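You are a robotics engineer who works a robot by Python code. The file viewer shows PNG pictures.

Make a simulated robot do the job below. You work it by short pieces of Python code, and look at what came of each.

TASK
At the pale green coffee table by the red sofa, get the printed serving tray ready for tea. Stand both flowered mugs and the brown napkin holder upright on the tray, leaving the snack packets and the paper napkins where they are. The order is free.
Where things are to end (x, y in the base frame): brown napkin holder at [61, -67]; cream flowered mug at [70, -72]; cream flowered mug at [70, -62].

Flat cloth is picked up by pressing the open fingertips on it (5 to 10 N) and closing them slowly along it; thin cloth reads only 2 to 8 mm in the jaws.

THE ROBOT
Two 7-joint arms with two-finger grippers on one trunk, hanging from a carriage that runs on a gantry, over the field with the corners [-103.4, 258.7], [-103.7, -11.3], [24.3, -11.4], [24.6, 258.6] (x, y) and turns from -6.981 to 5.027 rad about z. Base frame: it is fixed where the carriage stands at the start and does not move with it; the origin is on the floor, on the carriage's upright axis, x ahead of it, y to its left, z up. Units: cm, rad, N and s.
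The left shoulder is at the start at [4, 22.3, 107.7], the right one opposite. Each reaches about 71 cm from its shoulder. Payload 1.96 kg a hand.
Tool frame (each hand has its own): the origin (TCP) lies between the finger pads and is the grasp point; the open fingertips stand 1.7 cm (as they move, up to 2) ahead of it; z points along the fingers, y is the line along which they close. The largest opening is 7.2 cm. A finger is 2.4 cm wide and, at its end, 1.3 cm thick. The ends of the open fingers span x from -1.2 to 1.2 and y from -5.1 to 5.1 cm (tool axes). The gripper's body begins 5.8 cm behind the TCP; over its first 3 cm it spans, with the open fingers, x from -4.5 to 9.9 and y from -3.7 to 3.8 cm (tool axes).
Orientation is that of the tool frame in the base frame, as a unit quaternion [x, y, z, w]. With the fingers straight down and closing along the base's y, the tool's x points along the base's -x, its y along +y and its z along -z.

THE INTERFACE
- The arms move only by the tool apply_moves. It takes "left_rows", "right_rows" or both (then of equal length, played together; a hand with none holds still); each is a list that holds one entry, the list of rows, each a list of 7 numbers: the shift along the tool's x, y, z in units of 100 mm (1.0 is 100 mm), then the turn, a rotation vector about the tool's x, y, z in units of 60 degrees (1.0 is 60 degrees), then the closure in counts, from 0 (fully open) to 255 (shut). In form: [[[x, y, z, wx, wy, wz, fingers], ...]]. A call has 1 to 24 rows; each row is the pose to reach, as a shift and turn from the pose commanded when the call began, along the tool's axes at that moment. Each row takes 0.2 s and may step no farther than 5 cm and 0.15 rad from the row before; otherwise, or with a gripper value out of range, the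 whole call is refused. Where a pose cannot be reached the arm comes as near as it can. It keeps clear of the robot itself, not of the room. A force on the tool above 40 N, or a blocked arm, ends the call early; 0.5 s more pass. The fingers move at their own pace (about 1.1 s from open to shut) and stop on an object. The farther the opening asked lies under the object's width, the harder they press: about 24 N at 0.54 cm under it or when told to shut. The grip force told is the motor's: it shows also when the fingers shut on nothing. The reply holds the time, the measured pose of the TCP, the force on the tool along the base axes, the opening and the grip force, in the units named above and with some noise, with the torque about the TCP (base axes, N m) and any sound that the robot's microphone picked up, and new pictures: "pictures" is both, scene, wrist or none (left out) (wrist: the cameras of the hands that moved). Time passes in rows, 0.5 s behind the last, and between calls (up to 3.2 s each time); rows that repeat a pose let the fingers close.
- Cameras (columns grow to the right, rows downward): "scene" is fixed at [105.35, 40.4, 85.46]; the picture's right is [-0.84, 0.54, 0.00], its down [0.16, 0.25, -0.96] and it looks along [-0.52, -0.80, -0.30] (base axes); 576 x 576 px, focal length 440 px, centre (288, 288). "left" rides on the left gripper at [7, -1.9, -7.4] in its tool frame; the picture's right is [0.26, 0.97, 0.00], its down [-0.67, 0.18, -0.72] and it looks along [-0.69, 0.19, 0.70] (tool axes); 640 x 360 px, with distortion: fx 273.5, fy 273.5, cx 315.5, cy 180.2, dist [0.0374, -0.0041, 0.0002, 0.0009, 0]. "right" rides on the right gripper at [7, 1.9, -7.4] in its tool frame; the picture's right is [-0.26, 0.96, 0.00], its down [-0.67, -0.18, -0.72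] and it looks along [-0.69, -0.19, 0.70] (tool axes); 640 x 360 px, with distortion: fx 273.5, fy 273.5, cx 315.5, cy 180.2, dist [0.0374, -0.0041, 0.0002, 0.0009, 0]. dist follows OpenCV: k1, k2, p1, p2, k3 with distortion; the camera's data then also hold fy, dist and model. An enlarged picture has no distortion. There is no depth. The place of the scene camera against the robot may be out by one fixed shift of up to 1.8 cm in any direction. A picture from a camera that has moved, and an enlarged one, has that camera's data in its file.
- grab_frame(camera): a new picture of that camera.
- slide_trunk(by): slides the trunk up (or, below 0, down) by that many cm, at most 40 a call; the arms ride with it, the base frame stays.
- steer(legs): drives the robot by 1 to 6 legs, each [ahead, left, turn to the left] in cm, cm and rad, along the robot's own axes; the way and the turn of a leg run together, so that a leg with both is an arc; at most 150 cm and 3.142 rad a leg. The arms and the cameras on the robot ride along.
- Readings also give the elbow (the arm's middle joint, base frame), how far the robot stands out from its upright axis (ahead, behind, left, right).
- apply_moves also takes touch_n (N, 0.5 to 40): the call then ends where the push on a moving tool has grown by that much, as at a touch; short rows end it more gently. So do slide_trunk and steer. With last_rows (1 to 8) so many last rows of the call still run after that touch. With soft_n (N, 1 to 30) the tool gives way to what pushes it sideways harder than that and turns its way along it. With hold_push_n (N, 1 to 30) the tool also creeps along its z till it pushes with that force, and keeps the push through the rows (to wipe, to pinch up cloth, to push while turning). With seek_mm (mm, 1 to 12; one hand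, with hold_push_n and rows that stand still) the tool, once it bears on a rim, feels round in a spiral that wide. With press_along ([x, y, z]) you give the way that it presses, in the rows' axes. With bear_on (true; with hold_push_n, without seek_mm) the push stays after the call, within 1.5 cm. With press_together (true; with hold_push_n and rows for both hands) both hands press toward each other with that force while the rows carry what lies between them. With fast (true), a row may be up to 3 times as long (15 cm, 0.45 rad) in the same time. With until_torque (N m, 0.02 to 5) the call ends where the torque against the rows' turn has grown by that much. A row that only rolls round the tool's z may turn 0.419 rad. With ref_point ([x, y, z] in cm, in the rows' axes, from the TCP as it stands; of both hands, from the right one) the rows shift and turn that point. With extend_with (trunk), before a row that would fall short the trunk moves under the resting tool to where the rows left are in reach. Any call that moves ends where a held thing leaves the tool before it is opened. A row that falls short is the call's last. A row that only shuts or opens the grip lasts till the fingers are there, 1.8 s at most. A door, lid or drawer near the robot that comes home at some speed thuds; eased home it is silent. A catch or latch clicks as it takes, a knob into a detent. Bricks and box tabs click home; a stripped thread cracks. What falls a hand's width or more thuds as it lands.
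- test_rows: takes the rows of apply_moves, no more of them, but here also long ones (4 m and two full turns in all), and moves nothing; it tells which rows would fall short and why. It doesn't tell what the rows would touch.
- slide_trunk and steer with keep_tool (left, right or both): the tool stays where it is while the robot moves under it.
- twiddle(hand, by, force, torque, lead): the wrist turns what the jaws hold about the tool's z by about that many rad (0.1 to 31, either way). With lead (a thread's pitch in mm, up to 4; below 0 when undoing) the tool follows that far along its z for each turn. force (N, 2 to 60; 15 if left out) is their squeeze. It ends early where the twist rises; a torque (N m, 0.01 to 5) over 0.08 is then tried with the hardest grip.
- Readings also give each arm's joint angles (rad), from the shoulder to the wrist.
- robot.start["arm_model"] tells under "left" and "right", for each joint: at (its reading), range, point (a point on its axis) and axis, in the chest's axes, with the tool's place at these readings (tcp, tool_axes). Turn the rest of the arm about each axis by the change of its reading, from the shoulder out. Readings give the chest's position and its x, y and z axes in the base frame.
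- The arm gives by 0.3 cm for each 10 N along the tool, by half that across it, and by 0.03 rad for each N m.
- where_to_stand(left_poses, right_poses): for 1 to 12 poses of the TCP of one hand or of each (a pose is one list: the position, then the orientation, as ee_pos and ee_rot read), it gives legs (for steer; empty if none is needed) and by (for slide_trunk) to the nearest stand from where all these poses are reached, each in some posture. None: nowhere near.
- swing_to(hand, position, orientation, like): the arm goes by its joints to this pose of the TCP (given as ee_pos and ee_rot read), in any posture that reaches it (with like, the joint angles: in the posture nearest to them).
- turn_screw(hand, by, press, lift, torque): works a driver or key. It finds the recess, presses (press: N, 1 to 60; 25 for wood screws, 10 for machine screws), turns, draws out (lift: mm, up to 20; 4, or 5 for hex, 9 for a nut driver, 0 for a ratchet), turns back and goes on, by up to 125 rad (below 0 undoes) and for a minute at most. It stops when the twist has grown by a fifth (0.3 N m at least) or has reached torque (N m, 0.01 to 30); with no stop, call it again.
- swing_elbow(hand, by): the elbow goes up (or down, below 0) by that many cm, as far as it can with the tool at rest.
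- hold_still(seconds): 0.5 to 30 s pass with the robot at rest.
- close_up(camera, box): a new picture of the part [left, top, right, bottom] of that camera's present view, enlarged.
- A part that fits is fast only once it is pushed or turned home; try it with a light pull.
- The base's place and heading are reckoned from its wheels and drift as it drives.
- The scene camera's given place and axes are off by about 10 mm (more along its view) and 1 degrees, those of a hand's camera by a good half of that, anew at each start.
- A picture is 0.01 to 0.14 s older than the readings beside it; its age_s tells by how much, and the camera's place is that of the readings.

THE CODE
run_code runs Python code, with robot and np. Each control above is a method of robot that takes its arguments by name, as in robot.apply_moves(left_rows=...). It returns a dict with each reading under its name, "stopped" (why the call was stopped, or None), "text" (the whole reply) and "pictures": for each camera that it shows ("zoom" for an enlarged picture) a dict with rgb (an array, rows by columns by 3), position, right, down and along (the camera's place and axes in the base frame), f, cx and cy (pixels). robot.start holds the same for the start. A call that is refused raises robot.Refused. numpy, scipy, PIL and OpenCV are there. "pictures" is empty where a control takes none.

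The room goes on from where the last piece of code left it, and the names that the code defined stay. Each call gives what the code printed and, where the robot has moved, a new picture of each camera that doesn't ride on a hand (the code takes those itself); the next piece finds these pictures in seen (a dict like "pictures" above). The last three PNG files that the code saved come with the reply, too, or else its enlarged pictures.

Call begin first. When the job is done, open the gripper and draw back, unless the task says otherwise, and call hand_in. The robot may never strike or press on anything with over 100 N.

Request:
begin()

```text
The code runs in /workdir/runs/start0.
clock: 0.0
left_ee_pos: [25.17, -4.08, 78.39]
left_ee_rot: [0.001, 1.0, 0.0, 0.0]
left_force: [0.1, -0.5, 0.0]
left_moment: [0.0, 0.0, 0.03]
left_finger_gap: 7.2
left_grasp_force: 0.1
left_joint angles: [1.834, -0.243, 1.115, 1.806, 1.011, -0.134, 0.457]
left_elbow: [28.08, 13.84, 113.41]
right_ee_pos: [22.2, -29.38, 77.9]
right_ee_rot: [0.001, 1.0, 0.0, 0.0]
right_force: [-0.1, 0.3, -0.5]
right_moment: [-0.01, 0.01, -0.01]
right_finger_gap: 7.21
right_grasp_force: 0.0
right_joint angles: [2.311, 0.258, -0.264, 2.457, -0.026, 0.175, -0.37]
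right_elbow: [24.06, -29.67, 122.8]
trunk travel left (down, up): [-40.0, 44.0]
robot x, y, heading: [0.15, 0.11, 0.003]
stands out: [34.9, 9.4, 28.4, 35.6]
chest position: [-0.02, -0.06, 107.68]
chest axes: [[1.0, 0.0, 0.0], [0.0, 1.0, 0.0], [0.0, 0.0, 1.0]]
at 0 s; pictures: scene
```

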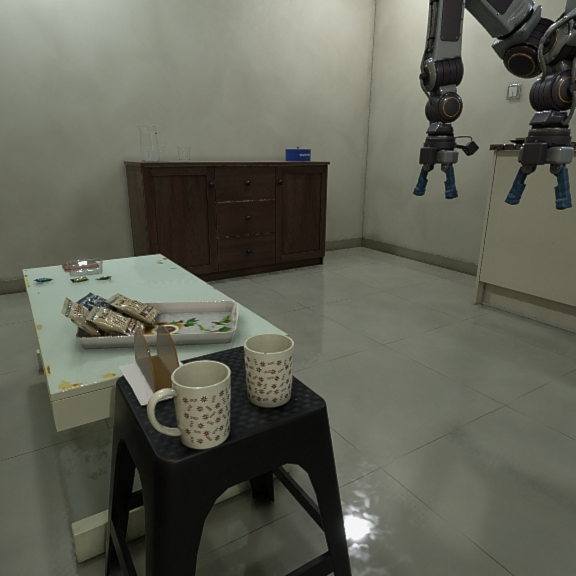

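```python
print(robot.start.keys())
for k,v in robot.start.items():
    if k not in('pictures','text'): print(k,v)
from PIL import Image
z=robot.close_up(camera='scene',box=[50,250,330,470])
print({k:v for k,v in z['pictures']['zoom'].items() if k!='rgb'}, z['pictures']['zoom']['rgb'].shape)
Image.fromarray(z['pictures']['zoom']['rgb']).save('z.png')
for h in ['left','right']:
    r=robot.grab_frame(camera=h)
    Image.fromarray(r['pictures'][h]['rgb']).save(h+'.png')
    print({k:v for k,v in r['pictures'][h].items() if k!='rgb'})
```

```text
dict_keys(['stopped', 'text', 'clock', 'left_ee_pos', 'left_ee_rot', 'left_force', 'left_moment', 'left_finger_gap', 'left_grasp_force', 'left_joint angles', 'left_elbow', 'right_ee_pos', 'right_ee_rot', 'right_force', 'right_moment', 'right_finger_gap', 'right_grasp_force', 'right_joint angles', 'right_elbow', 'trunk travel left (down, up)', 'robot x, y, heading', 'stands out', 'chest position', 'chest axes', 'pictures', 'arm_model'])
stopped None
clock 0.0
left_ee_pos [25.17, -4.08, 78.39]
left_ee_rot [0.001, 1.0, 0.0, 0.0]
left_force [0.1, -0.5, 0.0]
left_moment [0.0, 0.0, 0.03]
left_finger_gap 7.2
left_grasp_force 0.1
left_joint angles [1.834, -0.243, 1.115, 1.806, 1.011, -0.134, 0.457]
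left_elbow [28.08, 13.84, 113.41]
right_ee_pos [22.2, -29.38, 77.9]
right_ee_rot [0.001, 1.0, 0.0, 0.0]
right_force [-0.1, 0.3, -0.5]
right_moment [-0.01, 0.01, -0.01]
right_finger_gap 7.21
right_grasp_force 0.0
right_joint angles [2.311, 0.258, -0.264, 2.457, -0.026, 0.175, -0.37]
right_elbow [24.06, -29.67, 122.8]
trunk travel left (down, up) [-40.0, 44.0]
robot x, y, heading [0.15, 0.11, 0.003]
stands out [34.9, 9.4, 28.4, 35.6]
chest position [-0.02, -0.06, 107.68]
chest axes [[1.0, 0.0, 0.0], [0.0, 1.0, 0.0], [0.0, 0.0, 1.0]]
arm_model {'left': {'at': [1.83417, -0.24208, 1.11614, 1.80642, 1.01142, -0.13404, 0.45658], 'range': [[-1.15192, 2.96706], [-0.40143, 2.56563], [-2.56563, 2.56563], [0.03491, 2.51327], [-1.46608, 1.46608], [-2.00713, 2.00713], [-3.00197, 3.00197]], 'point': [[4.0, 15.79, 0.0], [4.0, 22.27, 0.0], [11.33, 20.39, 1.98], [28.17, 13.6, 5.26], [24.31, -3.77, -5.1], [25.15, -4.18, -11.98], [25.15, -4.18, -17.48]], 'axis': [[0.0, -1.0, 0.0], [-0.2604, 0.0, 0.9655], [-0.9373, 0.2398, -0.2528], [0.3356, 0.4264, -0.84], [0.8896, -0.4368, 0.1337], [-0.4408, -0.8976, 0.0], [0.0, 0.0, 1.0]], 'slides': [False, False, False, False, False, False, False], 'tcp': [25.15, -4.18, -29.28], 'tool_axes': [[-1.0, 0.0, 0.0], [0.0, 1.0, 0.0], [0.0, 0.0, -1.0]]}, 'right': {'at': [2.31151, 0.25813, -0.26285, 2.4569, -0.02583, 0.17506, -0.36966], 'range': [[-1.15192, 2.96706], [-0.40143, 2.56563], [-2.56563, 2.56563], [0.03491, 2.51327], [-1.46608, 1.46608], [-2.00713, 2.00713], [-3.00197, 3.00197]], 'point': [[4.0, -15.79, 0.0], [4.0, -22.27, 0.0], [9.58, -24.26, 5.1], [24.27, -29.62, 14.9], [23.32, -29.81, -5.67], [22.19, -29.38, -12.5], [22.19, -29.38, -18.0]], 'axis': [[0.0, -1.0, 0.0], [0.6748, 0.0, -0.738], [0.7136, -0.2554, 0.6524], [0.3573, 0.9336, -0.0254], [-0.9181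, 0.3561, 0.1741], [-0.3616, -0.9323, 0.0], [0.0001, -0.0001, -1.0]], 'slides': [False, False, False, False, False, False, False], 'tcp': [22.19, -29.38, -29.8], 'tool_axes': [[-1.0, 0.0003, -0.0001], [0.0003, 1.0, -0.0001], [0.0001, -0.0001, -1.0]]}}
{'position': array([105.35,  40.4 ,  85.46]), 'right': array([-0.8387,  0.5446,  0.    ]), 'down': array([ 0.161 ,  0.248 , -0.9553]), 'along': array([-0.5202, -0.8012, -0.2956]), 'f': 904.9, 'cx': 489.6, 'cy': 139.9, 'age_s': 0.095} (576, 576, 3)
{'position': array([18.12, -6.09, 85.77]), 'right': array([-2.610e-01,  9.654e-01, -2.000e-04]), 'down': array([0.675 , 0.1827, 0.7149]), 'along': array([ 0.6901,  0.1864, -0.6993]), 'f': 273.5, 'cx': 315.5, 'cy': 180.2, 'fy': 273.5, 'dist': array([ 0.0374, -0.0041,  0.0002,  0.0009,  0.    ]), 'model': 'radial', 'age_s': 0.017}
{'position': array([ 15.19, -27.46,  85.37]), 'right': array([ 2.625e-01,  9.649e-01, -1.000e-04]), 'down': array([ 0.6749, -0.1835,  0.7148]), 'along': array([ 0.6896, -0.1878, -0.6993]), 'f': 273.5, 'cx': 315.5, 'cy': 180.2, 'fy': 273.5, 'dist': array([ 0.0374, -0.0041,  0.0002,  0.0009,  0.    ]), 'model': 'radial', 'age_s': 0.05}
at 0 s; pictures: z.png, left.png, right.png
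```

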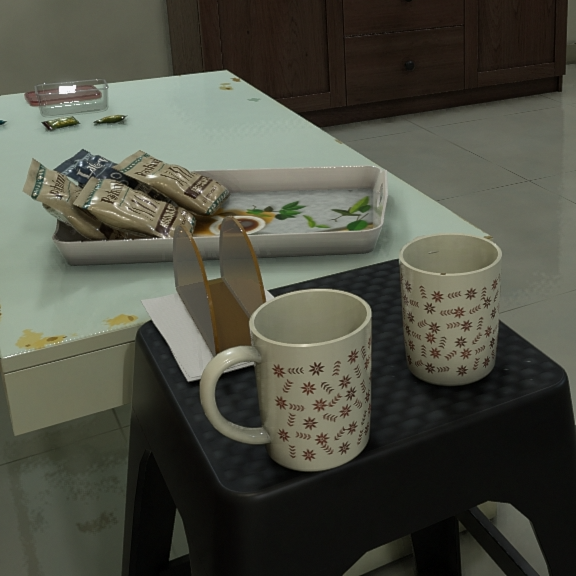

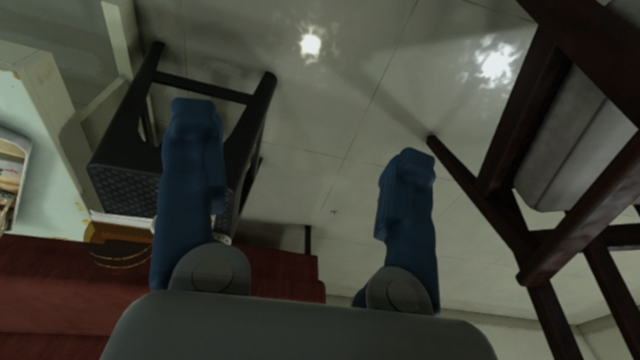

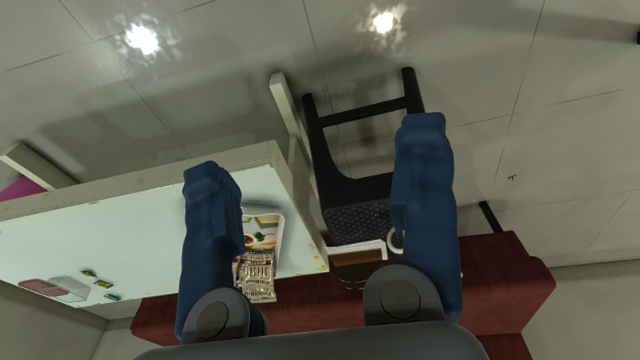

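```python
import cv2, json
from scipy.spatial.transform import Rotation as Rot, Slerp
np.set_printoptions(precision=2,suppress=True)
S={'last':robot.start,'grip':{'left':0,'right':0}}
PICS={}
def upd(r):
    if 'left_ee_pos' in r or 'right_ee_pos' in r:
        d=dict(S['last']); d.update(r); S['last']=d
    return r
def pose(h):
    r=S['last']; return np.array(r[h+'_ee_pos'],float), Rot.from_quat(r[h+'_ee_rot'])
def ray(p,u,v):
    if 'dist' in p and p.get('dist') is not None:
        K=np.array([[p['f'],0,p['cx']],[0,p.get('fy',p['f']),p['cy']],[0,0,1]])
        x,y=cv2.undistortPoints(np.array([[[u,v]]],float),K,np.array(p['dist'],float))[0,0]
    else:
        x,y=(u-p['cx'])/p['f'],(v-p['cy'])/p['f']
    d=np.array(p['along'])+x*np.array(p['right'])+y*np.array(p['down'])
    return np.array(p['position'],float), d/np.linalg.norm(d)
def onz(p,u,v,z):
    o,d=ray(p,u,v); return o+d*(z-o[2])/d[2]
def proj(p,P):
    P=np.atleast_2d(np.array(P,float))-np.array(p['position'])
    c=np.stack([P@np.array(p['right']),P@np.array(p['down']),P@np.array(p['along'])],1)
    x=c[:,0]/c[:,2]; y=c[:,1]/c[:,2]
    if 'dist' in p and p.get('dist') is not None:
        k1,k2,p1,p2,k3=p['dist']; r2=x*x+y*y; f=1+k1*r2+k2*r2*r2+k3*r2**3
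        x,y=x*f+2*p1*x*y+p2*(r2+2*x*x), y*f+p1*(r2+2*y*y)+2*p2*x*y
    return np.stack([p['cx']+p['f']*x,p['cy']+p.get('fy',p['f'])*y],1)
def tri(*obs):
    A=np.zeros((3,3));b=np.zeros(3);R=[]
    for p,u,v in obs:
        o,d=ray(p,u,v);M=np.eye(3)-np.outer(d,d);A+=M;b+=M@o;R.append((o,M))
    X=np.linalg.solve(A,b)
    return X,[round(float(np.linalg.norm(M@(X-o))),2) for o,M in R]
def snap(cam,name,box=None,save=True):
    if box is None: p=robot.grab_frame(camera=cam)['pictures'][cam]
    else: p=robot.close_up(camera=cam,box=box)['pictures']['zoom']
    PICS[name]=p
    if save: Image.fromarray(p['rgb']).save(name+'.png')
    return p
def brief(r,hs=('left','right')):
    s='t=%s stopped=%s'%(r.get('clock'),r.get('stopped'))
    for h in hs:
        if h+'_ee_pos' in r:
            s+='\n %s pos %s rot %s F %s M %s gap %s gf %s elbow %s'%(h,r[h+'_ee_pos'],r[h+'_ee_rot'],r[h+'_force'],r[h+'_moment'],r[h+'_finger_gap'],r[h+'_grasp_force'],r.get(h+'_elbow'))
    for k in r:
        if 'sound' in k or 'heard' in k: s+='\n %s: %s'%(k,r[k])
    print(s)
def toolR(yaw,tilt=0.0,roll=0.0):
    # yaw about base z of the straight-down pose; tilt>0: fingers point ahead (along yaw); 
    return Rot.from_euler('z',yaw)*Rot.from_euler('y',-tilt)*Rot.from_euler('x',roll)*Rot.from_quat([0,1,0,0])
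def mkrows(p0,R0,p1,R1,g,step=3.0,astep=0.12,nmin=1):
    d=R0.inv().apply(np.array(p1,float)-p0); rv=(R0.inv()*R1).as_rotvec()
    n=max(nmin,int(np.ceil(np.linalg.norm(d)/step)),int(np.ceil(np.linalg.norm(rv)/astep)))
    return [list(d*k/n/10)+list(rv*k/n/(np.pi/3))+[g] for k in range(1,n+1)]
sc=robot.start['pictures']['scene']; PICS['sc0']=sc
pr=snap('right','r0',save=False); pl=snap('left','l0',save=False)
print('table corner near', tri((sc,289,335),(pr,277,140)))
print('table corner far', tri((sc,50,396),(pr,329,271)))
for z in (40,45,50): print(z,onz(sc,205,435,z),onz(sc,268,395,z),onz(sc,160,400,z))
snap('right','z1',[220,160,460,330]); snap('scene','z2',[105,315,215,425])
```

```text
table corner near (array([ 47.87, -45.51,  39.91]), [1.52, 1.52])
table corner far (array([103.16, -46.5 ,  41.16]), [0.2, 0.2])
40 [ 82.57 -20.31  40.  ] [ 67.21 -25.52  40.  ] [ 85.51 -35.24  40.  ]
45 [ 85.07 -13.63  45.  ] [ 71.41 -18.27  45.  ] [ 87.69 -26.92  45.  ]
50 [87.58 -6.96 50.  ] [ 75.6  -11.02  50.  ] [ 89.87 -18.6   50.  ]
at 0 s; pictures: z1.png, z2.png
```

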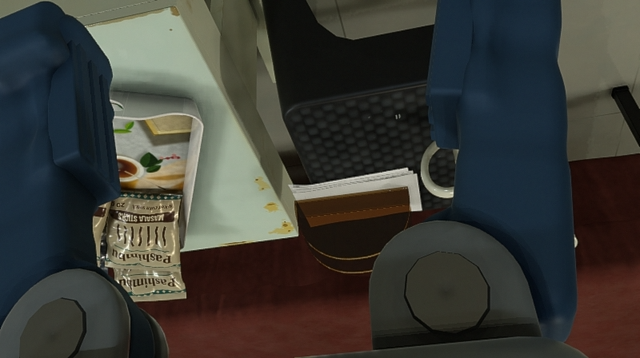

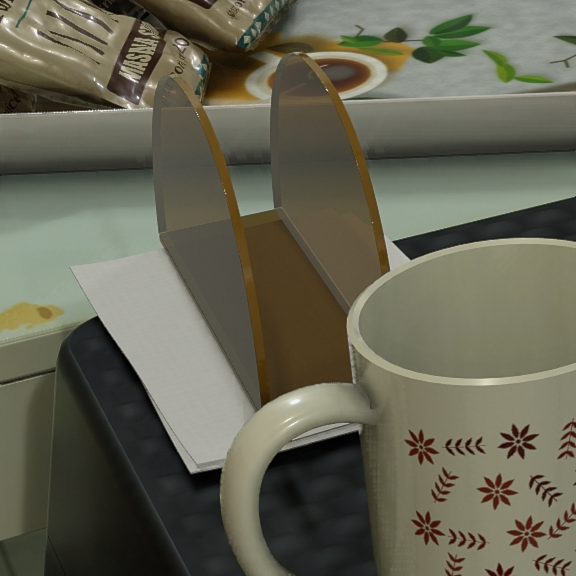

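```python
print('chair foot',onz(pl,430,135,0), 'seat corner', onz(pl,520,205,45), onz(pl,525,283,25))
print('stool feet',onz(pl,160,42,0),onz(pl,270,73,0),onz(pr,308,95,0),onz(pr,409,68,0))
print('stool corner',tri((pl,88,168),(pr,324,209)))
print(robot.where_to_stand(right_poses=[[70,-72,52,0,1,0,0]])['text'])
print(robot.where_to_stand(right_poses=[[70,-62,52,0,1,0,0]])['text'])
print(robot.where_to_stand(right_poses=[[85,-14,55,0,1,0,0]])['text'])
print(robot.where_to_stand(left_poses=[[70,-72,52,0,1,0,0]])['text'])
```

```text
chair foot [67.59 52.44  0.  ] seat corner [53.95 52.21 45.  ] [121.27 129.2   25.  ]
stool feet [ 58.89 -42.2    0.  ] [ 59.37 -10.     0.  ] [ 59.01 -42.04   0.  ] [58.7  -9.09  0.  ]
stool corner (array([ 64.75, -38.82,  45.95]), [0.63, 0.63])
legs: None
by: None
legs: [[23.98, -11.4, 0.0], [0.0, 0.0, 0.524]]
by: -40.0
legs: [[23.99, -7.48, 0.0], [0.0, 0.0, 1.047]]
by: -20.0
legs: None
by: None
at 0 s; pictures: scene
```

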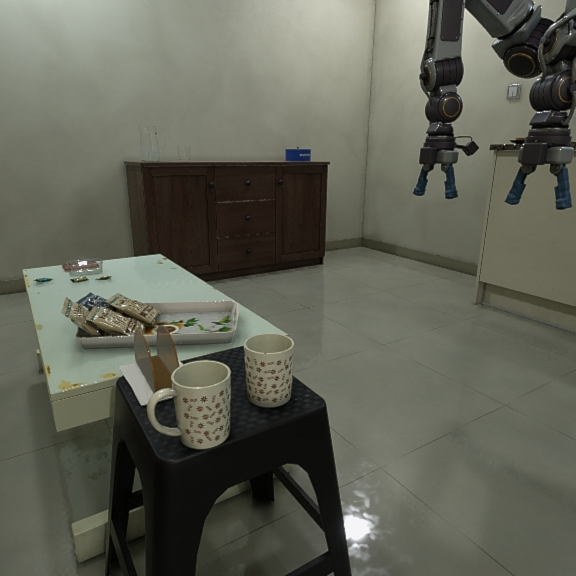

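```python
r=upd(robot.steer(legs=[[23.3,-10.9,0.0]])); print(r['text'])
snap('left','l1'); snap('right','r1')
```

```text
clock: 2.2
left_ee_pos: [48.53, -14.92, 78.42]
left_ee_rot: [0.001, 1.0, 0.0, 0.0]
left_force: [0.5, 0.0, 0.5]
left_moment: [0.01, -0.02, -0.03]
left_finger_gap: 7.2
left_grasp_force: 0.0
left_joint angles: [1.834, -0.243, 1.115, 1.806, 1.011, -0.134, 0.457]
left_elbow: [51.47, 3.0, 112.98]
right_ee_pos: [45.7, -40.13, 77.82]
right_ee_rot: [0.001, 1.0, 0.0, 0.0]
right_force: [0.5, 0.2, -0.3]
right_moment: [-0.02, 0.02, -0.01]
right_finger_gap: 7.21
right_grasp_force: 0.0
right_joint angles: [2.311, 0.258, -0.264, 2.457, -0.026, 0.175, -0.37]
right_elbow: [47.52, -40.39, 122.66]
trunk travel left (down, up): [-40.0, 44.0]
robot x, y, heading: [23.55, -10.93, -0.0]
stands out: [34.9, 9.4, 28.4, 35.6]
chest position: [23.39, -10.74, 107.78]
chest axes: [[1.0, 0.0, 0.0003], [0.0, 1.0, -0.0001], [-0.0003, 0.0001, 1.0]]
at 2 s; pictures: scene, l1.png, r1.png
```

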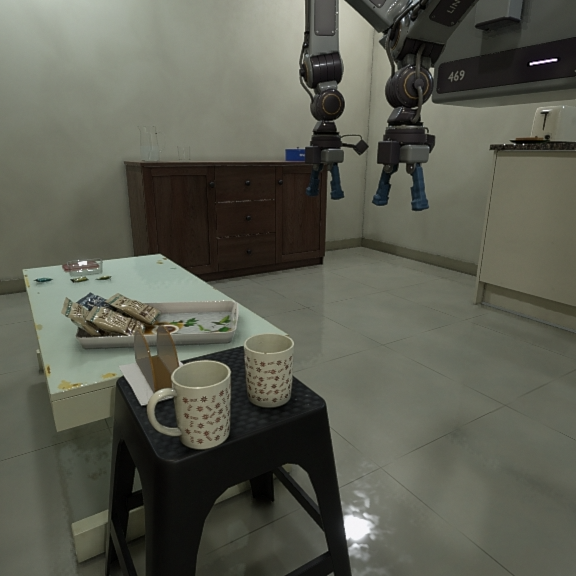

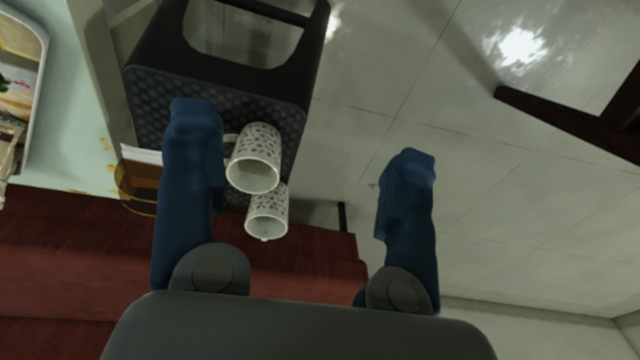

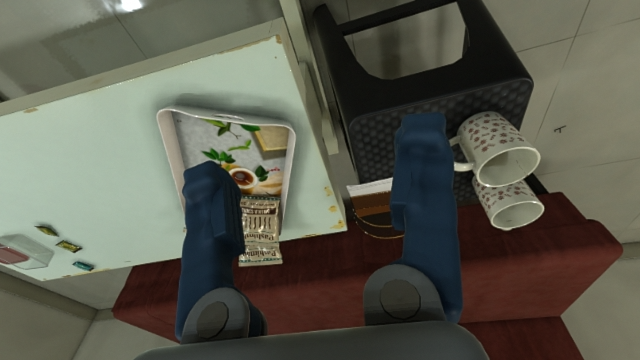

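```python
def go(h,p1,R1=None,g=None,step=3.0,astep=0.12,nmin=1,hold=0,test=True,quiet=False,**kw):
    p0,R0=pose(h)
    if R1 is None: R1=R0
    if g is None: g=S['grip'][h]
    rows=mkrows(p0,R0,p1,R1,g,step,astep,nmin)
    rows=rows+[rows[-1]]*hold
    assert len(rows)<=24,len(rows)
    if test:
        t=robot.test_rows(**{h+'_rows':[rows]})
        S['test']=t
        if not quiet: print('TEST:',t['text'])
        if 'short' in t['text'] and 'no row' not in t['text'].lower() and 'none' not in t['text'].lower():
            print('NOT MOVED',t['text']); return None
    r=upd(robot.apply_moves(**{h+'_rows':[rows]},**kw)); S['grip'][h]=g
    brief(r,(h,)); return r
p0,R0=pose('right')
t=robot.test_rows(right_rows=[mkrows(p0,R0,[60,-58,76],toolR(-0.3,-0.2),0)]); print(t)
t=robot.test_rows(right_rows=[mkrows(p0,R0,[90,-58,76],toolR(-0.3,-0.2),0)]); print(t)
```

```text
{'stopped': None, 'text': 'every row is in reach', 'every row is in reach': '', 'pictures': {}}
{'stopped': None, 'text': 'right hand would fall short: row 11, 12, 13, 14, 15, 16 (row 11: the arm is stretched; short by 2.6 cm and 0.017 rad; no clear posture reaches the last pose from here; with extend_with the robot looks for a place from which the rows are in reach)', 'right hand would fall short': 'row 11, 12, 13, 14, 15, 16 (row 11: the arm is stretched; short by 2.6 cm and 0.017 rad; no clear posture reaches the last pose from here; with extend_with the robot looks for a place from which the rows are in reach)', 'pictures': {}}
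at 2 s; pictures: scene
```

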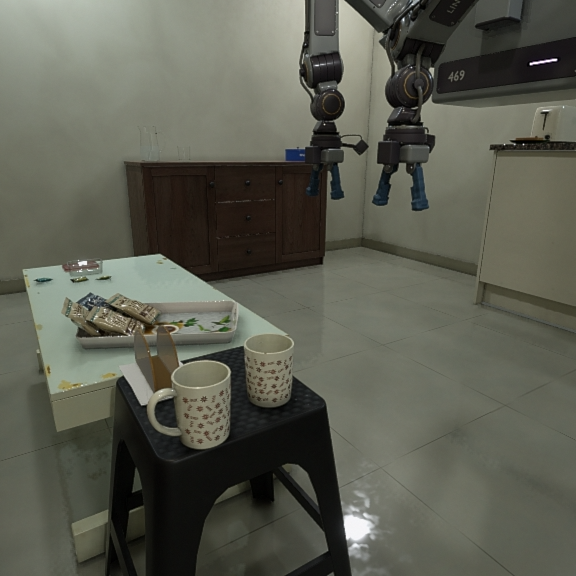

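```python
def go(h,p1,R1=None,g=None,step=3.0,astep=0.12,nmin=1,hold=0,test=True,**kw):
    p0,R0=pose(h)
    if R1 is None: R1=R0
    if g is None: g=S['grip'][h]
    rows=mkrows(p0,R0,p1,R1,g,step,astep,nmin)
    rows=rows+[rows[-1]]*hold
    assert len(rows)<=24,len(rows)
    if test:
        t=robot.test_rows(**{h+'_rows':[rows]})
        if 'every row is in reach' not in t['text']:
            raise RuntimeError('NOT MOVED '+t['text'])
    r=upd(robot.apply_moves(**{h+'_rows':[rows]},**kw)); S['grip'][h]=g
    brief(r,(h,)); return r
go('right',[62,-62,74],toolR(0.0,-0.1))
snap('right','r2')
```

```text
t=4.7 stopped=None
 right pos [61.81, -62.13, 74.06] rot [-0.001, 0.999, 0.0, -0.049] F [1.6, 0.5, -0.6] M [-0.02, -0.03, -0.01] gap 7.21 gf 0.1 elbow [48.46, -48.5, 109.62]
at 5 s; pictures: scene, r2.png
```

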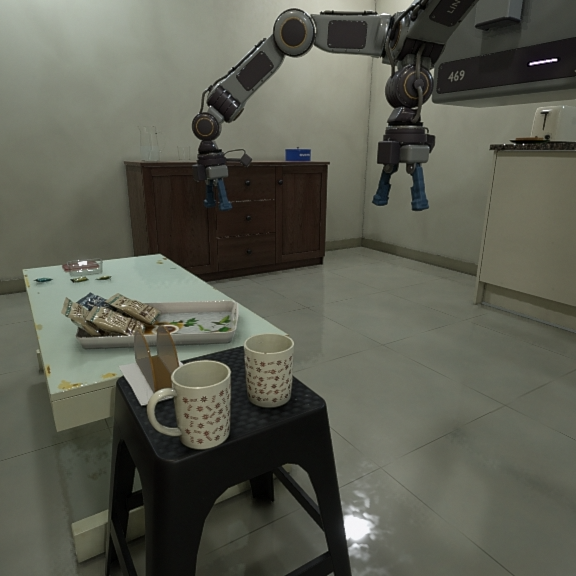

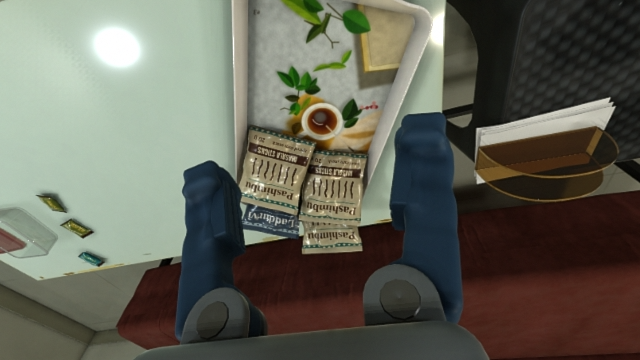

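```python
def ortho(p,z,x0,x1,y0,y1,s=16,name=None,grid=5,marks=()):
    # image: right = -y, up = +x
    W=int((y1-y0)*s);H=int((x1-x0)*s)
    ys=y1-(np.arange(W)+.5)/s; xs=x1-(np.arange(H)+.5)/s
    X,Y=np.meshgrid(xs,ys,indexing='ij')
    P=np.stack([X.ravel(),Y.ravel(),np.full(X.size,z)],1)
    uv=proj(p,P).astype(np.float32)
    im=cv2.remap(np.ascontiguousarray(p['rgb']),uv[:,0].reshape(H,W),uv[:,1].reshape(H,W),cv2.INTER_CUBIC)
    ov=im.copy()
    for x in range(int(np.ceil(x0/grid))*grid,int(x1)+1,grid):
        v=int((x1-x)*s); cv2.line(ov,(0,v),(W,v),(255,255,0),1)
    for y in range(int(np.ceil(y0/grid))*grid,int(y1)+1,grid):
        u=int((y1-y)*s); cv2.line(ov,(u,0),(u,H),(255,255,0),1)
    im=cv2.addWeighted(im,.7,ov,.3,0)
    for x in range(int(np.ceil(x0/grid))*grid,int(x1)+1,grid):
        cv2.putText(im,str(x),(2,int((x1-x)*s)-2),0,.4,(255,60,60),1)
    for y in range(int(np.ceil(y0/grid))*grid,int(y1)+1,grid):
        cv2.putText(im,str(y),(int((y1-y)*s)+2,12),0,.4,(255,60,60),1)
    for m in marks:
        cv2.circle(im,(int((y1-m[1])*s),int((x1-m[0])*s)),int(m[2]*s),(255,0,255),1)
    if name: Image.fromarray(im).save(name+'.png')
    return im
go('right',[58,-62,74],toolR(0.0,-0.35))
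snap('right','r3')
p=snap('right','r3z',[150,20,470,300])
```

```text
t=5.7 stopped=None
 right pos [58.17, -61.95, 74.01] rot [0.0, 0.985, 0.001, -0.175] F [0.1, -0.9, -0.9] M [0.03, 0.01, 0.01] gap 7.21 gf 0.0 elbow [49.09, -47.46, 108.15]
at 6 s; pictures: scene, r3.png, r3z.png
```

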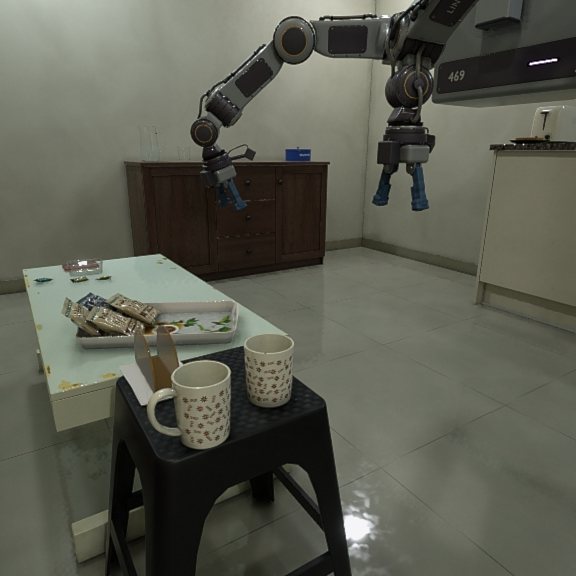

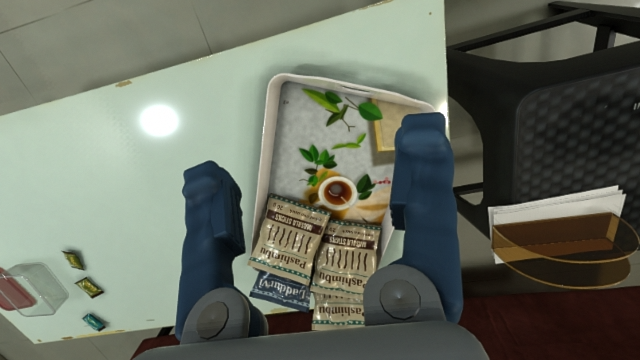

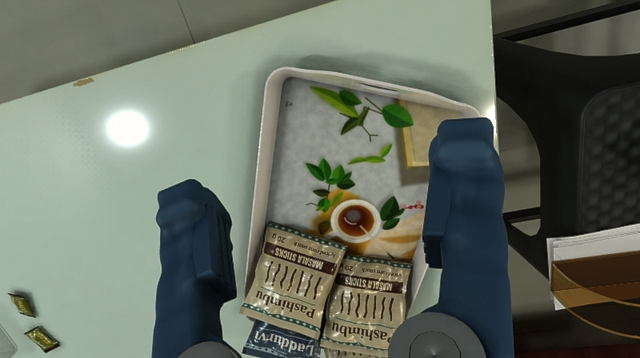

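```python
P=PICS
print('cup centre',tri((P['r1'],241,178),(P['r2'],322,122),(P['r3'],338,192)))
print('table corner',tri((P['r0'],277,140),(P['r1'],280,19)))
print('table corner far',tri((P['r0'],329,271),(P['r1'],347,229)))
print('leaf tip',tri((P['r1'],260,128),(P['r2'],370,29),(P['r3'],383,117)))
marks=[(70,-72,4.1),(70,-62,4.1),(61,-67,1)]
a=ortho(P['r3'],41.5,45,100,-90,-42,s=14,marks=marks)
b=ortho(P['r1'],41.5,45,100,-90,-42,s=14,marks=marks)
Image.fromarray(np.hstack([a,b])).save('o.png')
a=ortho(P['r2'],41.5,45,100,-90,-42,s=14,marks=marks,name='o2')
```

```text
cup centre (array([ 75.67, -65.45,  42.73]), [0.0, 0.35, 0.35])
table corner (array([ 51.19, -47.43,  32.79]), [0.61, 0.61])
table corner far (array([103.82, -46.76,  41.  ]), [0.04, 0.04])
leaf tip (array([ 64.87, -56.36,  42.1 ]), [0.02, 0.23, 0.24])
at 6 s; pictures: o.png, o2.png
```

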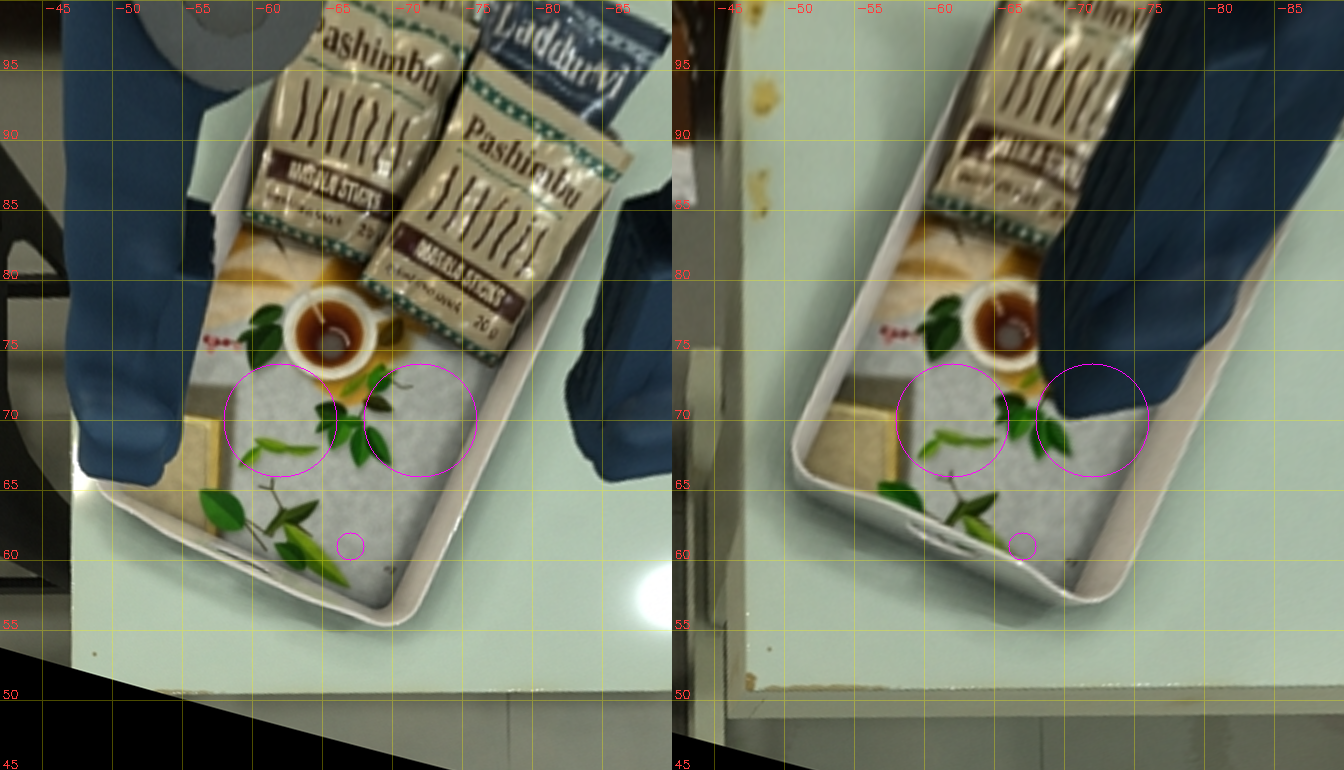

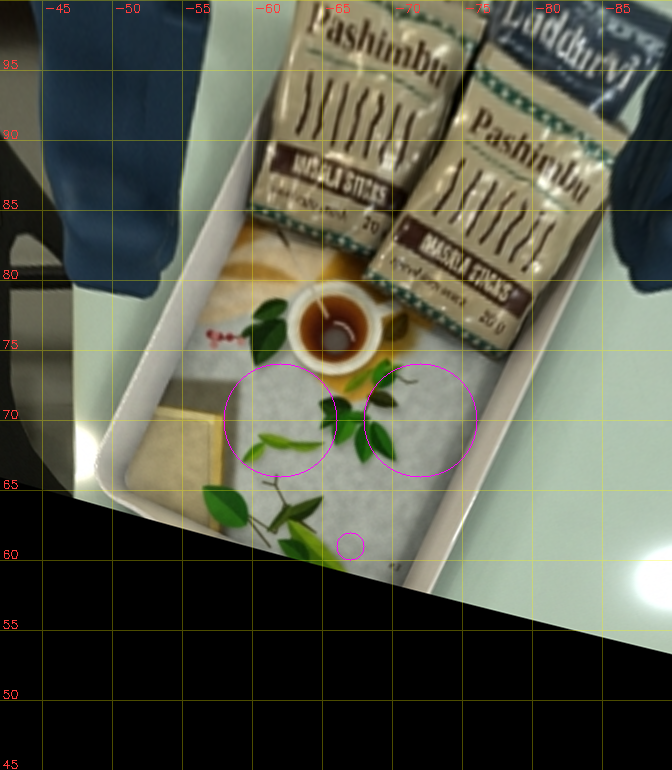

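```python
POSES={}
def snapp(h,name,box=None,save=True):
    p=snap(h,name,box,save); POSES[name]=(h,)+pose(h); return p
go('right',[55,-68,68],toolR(0.6,-0.15)); snapp('right','r4')
go('right',[56,-52,68],toolR(-0.7,-0.15)); snapp('right','r5')
go('right',[66,-36,70],toolR(0.3,-0.1)); snapp('right','r6')
```

```text
t=7.5 stopped=None
 right pos [55.05, -67.9, 68.13] rot [-0.293, 0.953, -0.022, -0.072] F [0.1, -0.6, 0.7] M [-0.01, -0.01, 0.01] gap 7.21 gf 0.0 elbow [47.18, -50.34, 104.27]
t=10.3 stopped=None
 right pos [55.84, -52.07, 67.82] rot [0.341, 0.937, 0.024, -0.069] F [0.2, 0.1, -0.4] M [0.0, -0.04, -0.03] gap 7.21 gf 0.1 elbow [48.63, -48.61, 110.14]
t=12.7 stopped=None
 right pos [65.98, -35.92, 70.05] rot [-0.148, 0.988, -0.008, -0.05] F [-0.9, -0.2, 0.0] M [-0.03, 0.01, 0.04] gap 7.21 gf 0.1 elbow [53.32, -34.34, 111.23]
at 13 s; pictures: scene, r4.png, r5.png, r6.png
```

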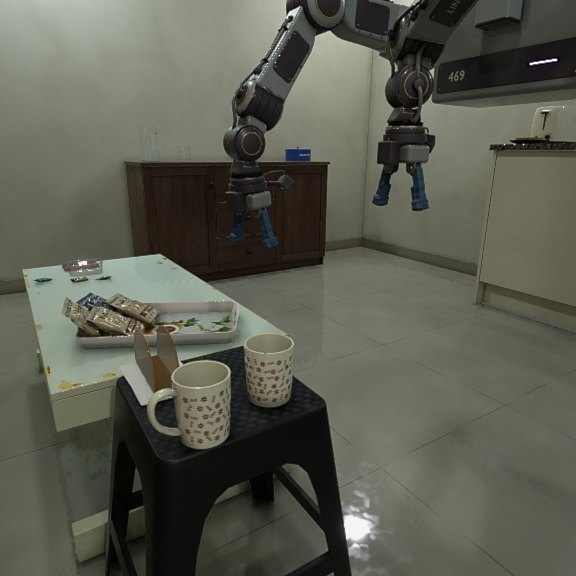

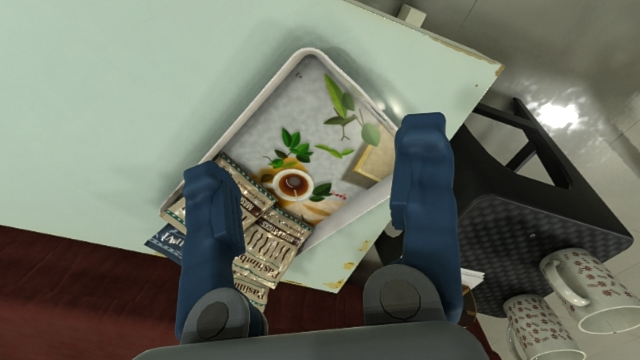

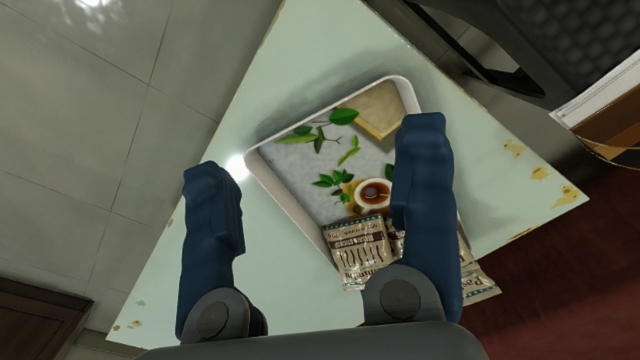

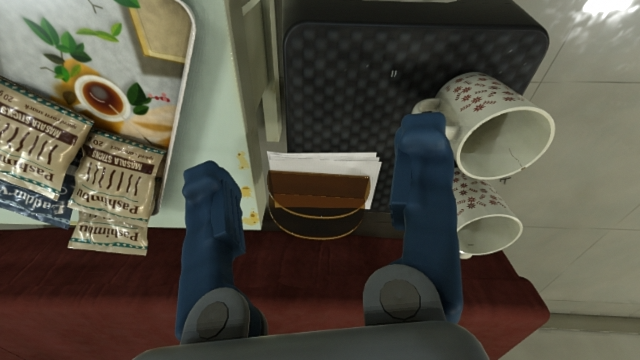

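```python
from scipy.optimize import least_squares
names=['r1','r2','r3','r4','r5','r6']
s=14;x0,x1,y0,y1=52,84,-80,-48
def rect(p,z):
    W=int((y1-y0)*s);H=int((x1-x0)*s)
    ys=y1-(np.arange(W)+.5)/s; xs=x1-(np.arange(H)+.5)/s
    X,Y=np.meshgrid(xs,ys,indexing='ij')
    uv=proj(p,np.stack([X.ravel(),Y.ravel(),np.full(X.size,z)],1)).astype(np.float32)
    return cv2.remap(np.ascontiguousarray(p['rgb']),uv[:,0].reshape(H,W),uv[:,1].reshape(H,W),cv2.INTER_CUBIC)
ims={n:rect(PICS[n],42.0) for n in names}
ref=ims['r3']
pts=[(75.9,-65.6),(69.5,-67),(68,-61.5),(63.5,-58),(63,-63),(76,-60.8),(73,-69),(76,-58),(70,-57.5),(78.5,-64.5)]
obs=[]
for j,(x,y) in enumerate(pts):
    u,v=int((y1-y)*s),int((x1-x)*s); hw=26
    T=ref[v-hw:v+hw+1,u-hw:u+hw+1]
    for n in names:
        m=24; I=ims[n][v-hw-m:v+hw+m+1,u-hw-m:u+hw+m+1]
        if I.shape[0]<2*(hw+m)+1 or I.shape[1]<2*(hw+m)+1: continue
        c=cv2.matchTemplate(I,T,cv2.TM_CCOEFF_NORMED); _,mx,_,(a,b)=cv2.minMaxLoc(c)
        if mx>0.85 and 0<a<2*m and 0<b<2*m:
            da=0.5*(c[b,a-1]-c[b,a+1])/(c[b,a-1]-2*c[b,a]+c[b,a+1]); db=0.5*(c[b-1,a]-c[b+1,a])/(c[b-1,a]-2*c[b,a]+c[b+1,a])
            X=[x1-(v+b+db-m+.5)/s, y1-(u+a+da-m+.5)/s,42.0]
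            obs.append((j,n,proj(PICS[n],X)[0],np.array(X[:2])-[x,y]))
for n in names: print(n,sum(o[1]==n for o in obs),np.mean([o[3] for o in obs if o[1]==n],0))
def corr(p,c):
    q=dict(p); M=np.stack([p['right'],p['down'],p['along']],1)
    U,_,Vt=np.linalg.svd(M); M=U@Vt
    q['position']=np.array(p['position'])+M@c[:3]
    M2=M@Rot.from_rotvec(c[3:6]).as_matrix()
    q['right'],q['down'],q['along']=M2.T
    return q
def res(v):
    c=v[:6]; z=v[6]; X=v[7:7+2*len(pts)].reshape(-1,2); e=v[7+2*len(pts):].reshape(-1,6)
    cams={n:corr(PICS[n],c+e[i]) for i,n in enumerate(names)}
    r=[(proj(cams[n],[*X[j],z])[0]-uv)/0.4 for j,n,uv,_ in obs]
    return np.concatenate(r+[c[:3]/0.4,c[3:]/0.008,(e/np.array([.06,.06,.06,.002,.002,.002])).ravel()])
v0=np.concatenate([np.zeros(6),[42],np.array(pts).ravel(),np.zeros(6*len(names))])
o=least_squares(res,v0,loss='soft_l1')
cov=np.linalg.inv(o.jac.T@o.jac)
print('c',o.x[:3],np.degrees(o.x[3:6]),'z',o.x[6],'sd',np.sqrt(np.diag(cov))[:9]); print(np.abs(o.fun[:2*len(obs)]).mean()*.4)
print(o.x[7:7+2*len(pts)].reshape(-1,2)-pts)
CR=o.x[:6].copy()
```

```text
r1 7 [ 0.39 -0.26]
r2 10 [ 0.32 -0.31]
r3 10 [-0.03 -0.03]
r4 9 [0.6  0.09]
r5 7 [-0.15 -0.35]
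r6 7 [ 1.01 -0.33]
c [ 0.32 -0.41 -0.91] [-0.47  0.05  0.65] z 42.53996726962296 sd [0.18 0.36 0.47 0.   0.   0.   0.6  0.14 0.15]
0.058206078185867795
[[ 0.01  0.29]
 [-0.12  0.33]
 [-0.1   0.39]
 [-0.06  0.44]
 [-0.16  0.41]
 [ 0.04  0.33]
 [-0.09  0.28]
 [ 0.05  0.35]
 [-0.04  0.39]
 [ 0.04  0.26]]
at 13 s; pictures: none, as the robot has not moved
```

```python
def C(n): return corr(PICS[n],CR)
snapp('right','h1',[240,130,420,250])
snapp('right','m1',[400,60,580,270])
go('right',[70,-32,68],toolR(0.9,0.0)); snapp('right','r7')
```

```text
t=14.4 stopped=None
 right pos [70.0, -31.99, 68.09] rot [-0.437, 0.899, 0.001, 0.0] F [0.0, 0.0, 0.2] M [0.02, -0.02, 0.0] gap 7.21 gf 0.0 elbow [53.72, -31.52, 107.26]
at 14 s; pictures: scene, h1.png, m1.png, r7.png
```

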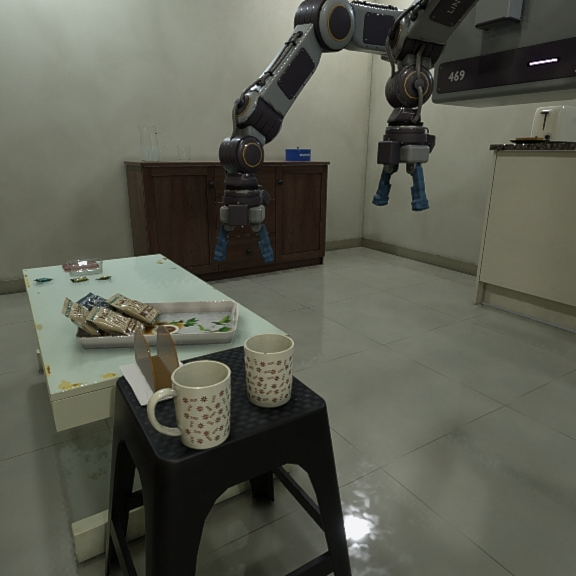

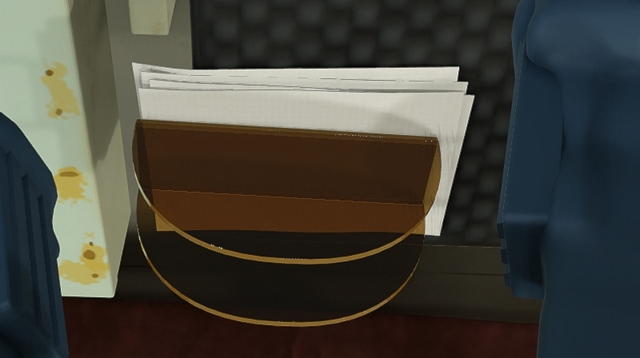

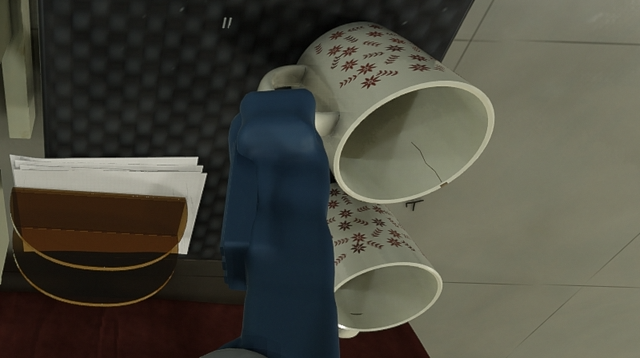

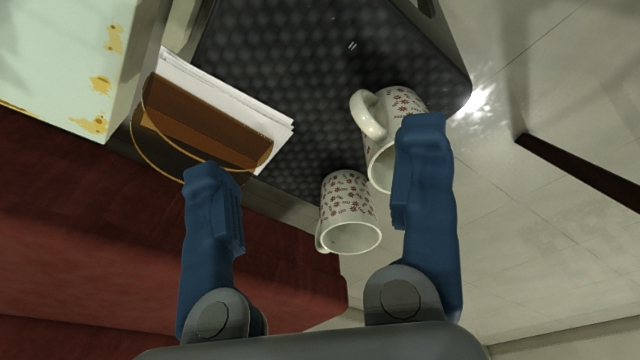

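```python
snapp('right','h2',[110,35,330,205])
go('right',[68,-20,68],toolR(0.35,-0.15)); snapp('right','r8'); snapp('right','m2',[200,50,440,290])
```

```text
t=16.0 stopped=None
 right pos [67.94, -20.14, 68.07] rot [-0.172, 0.982, -0.012, -0.071] F [-0.4, 0.5, -0.6] M [0.0, 0.03, 0.02] gap 7.21 gf 0.0 elbow [52.22, -25.44, 105.02]
at 16 s; pictures: scene, h2.png, r8.png, m2.png
```

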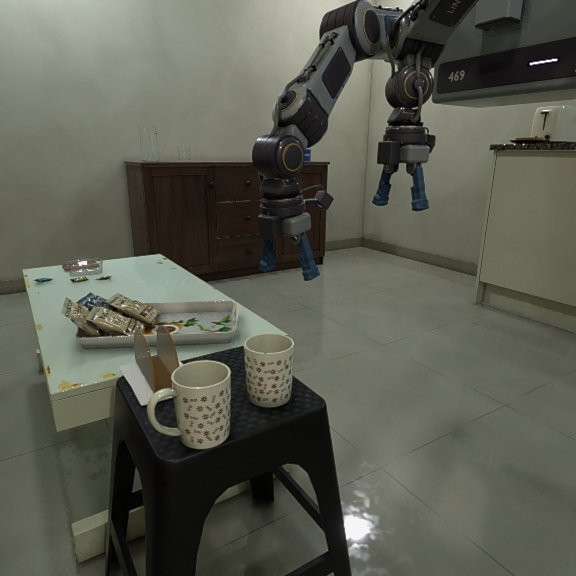

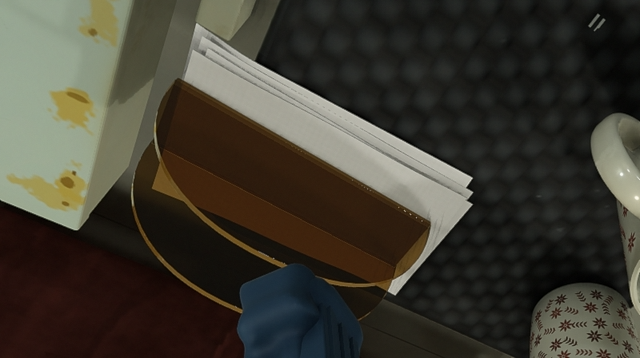

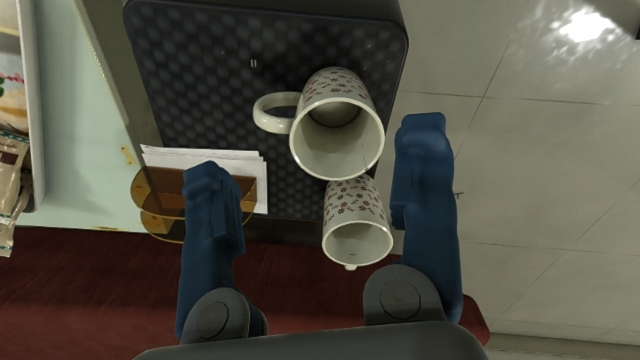

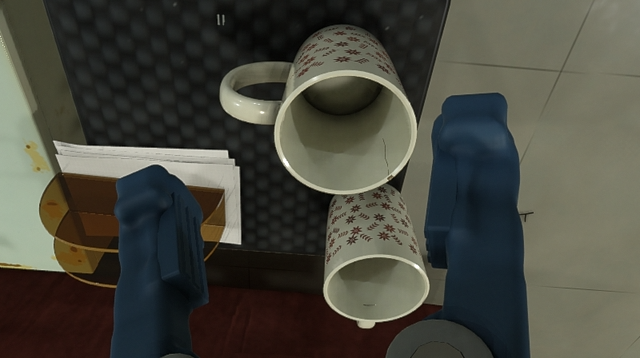

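```python
def fitcirc(data,v0):
    def f(v):
        r=[]
        for p,pts_ in data:
            for u,w in pts_:
                X=onz(p,u,w,v[2]); r.append(np.hypot(X[0]-v[0],X[1]-v[1])-v[3])
        return np.array(r)
    o=least_squares(f,v0); return o.x,np.abs(o.fun).max()
def overlay(p,curves,name=None,sc=1):
    im=np.ascontiguousarray(p['rgb']).copy()
    if sc!=1: im=cv2.resize(im,None,fx=sc,fy=sc,interpolation=cv2.INTER_CUBIC)
    for c in curves:
        uv=(proj(p,c)+.5)*sc-.5
        cv2.polylines(im,[np.round(uv*16).astype(np.int32)],False,(255,0,255),1,cv2.LINE_AA,4)
    if name: Image.fromarray(im).save(name+'.png')
    return im
def circ(x,y,z,r):
    a=np.linspace(0,2*np.pi,60); return np.stack([x+r*np.cos(a),y+r*np.sin(a),np.full(60,z)],1)
B,e=fitcirc([(C('m1'),[(334,172),(410,88),(445,81),(494,115),(443,188),(385,203)]),(C('m2'),[(274,135),(345,70),(417,130),(345,194),(296,88),(391,180)])],[71,-18,55,4]); print('B',B,e)
A,e=fitcirc([(C('m1'),[(442,284),(405,263),(360,331),(410,321)]),(C('m2'),[(323,290),(378,254),(429,286),(385,321)]),(C('r7'),[(320,238),(381,238),(350,221),(352,254)])],[85,-14,55,4]); print('A',A,e)
print('holder corner near -y',tri((C('h1'),137,120),(C('h2'),177,79),(C('m2'),59,172)))
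print('holder corner near +y',tri((C('h1'),440,138),(C('h2'),431,222),(C('m2'),225,189)))
print('napkin corner',tri((C('h1'),132,63),(C('h2'),196,23),(C('m2'),53,141)),tri((C('h1'),475,95),(C('h2'),473,203),(C('m2'),240,166)))
print('stool mark',tri((C('m1'),227,23),(C('h2'),597,22),(C('m2'),221,20)))
cv=[circ(*A),circ(*B)]
Image.fromarray(np.vstack([overlay(C('m1'),cv),overlay(C('m2'),cv)])).save('o.png')
overlay(robot.close_up(camera='scene',box=[110,300,310,500])['pictures']['zoom'],cv,'o2');
```

```text
B [ 72.7  -18.04  56.48   4.03] 0.08295686980855432
A [ 85.83 -14.11  56.43   4.04] 0.18139048013662418
holder corner near -y (array([ 83.96, -42.46,  47.04]), [0.06, 0.03, 0.03])
holder corner near +y (array([ 84.4 , -27.44,  47.08]), [0.11, 0.11, 0.0])
napkin corner (array([ 81.18, -42.6 ,  46.14]), [0.06, 0.09, 0.03]) (array([ 81.92, -26.04,  46.74]), [0.09, 0.11, 0.02])
stool mark (array([ 69.58, -26.95,  46.54]), [0.06, 0.12, 0.06])
at 16 s; pictures: o.png, o2.png
```

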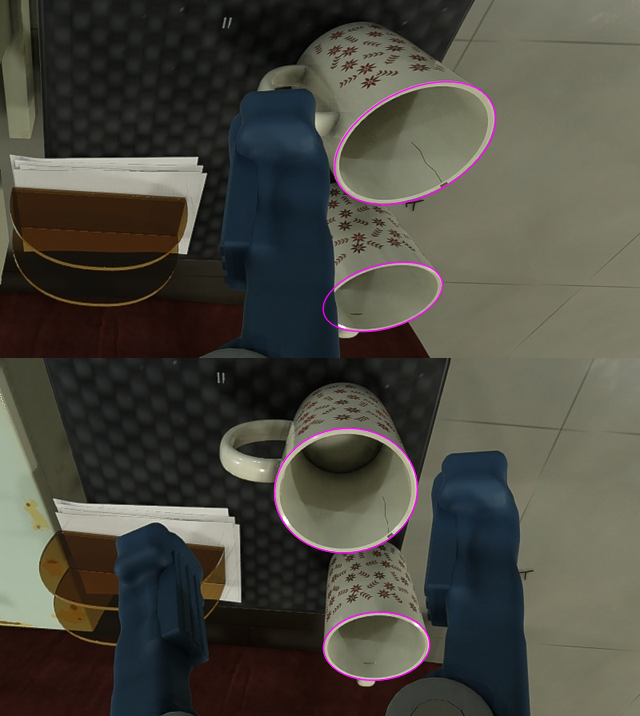

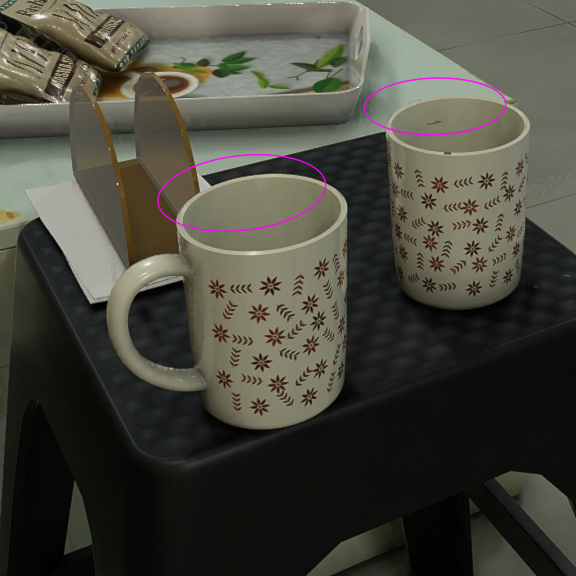

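```python
marks=[(70,-72,4.05),(70,-62,4.05),(61,-67,.5)]
a=ortho(C('r3'),42.5,50,90,-84,-46,s=18,marks=marks)
b=ortho(C('r4'),42.5,50,90,-84,-46,s=18,marks=marks)
Image.fromarray(np.hstack([a,b])).save('o.png')
a=ortho(C('r5'),42.5,50,90,-84,-46,s=18,marks=marks)
b=ortho(C('r2'),42.5,50,90,-84,-46,s=18,marks=marks)
Image.fromarray(np.hstack([a,b])).save('o2.png')
snap('scene','z3',[150,285,260,360])
```

```text
at 16 s; pictures: o.png, o2.png, z3.png
```

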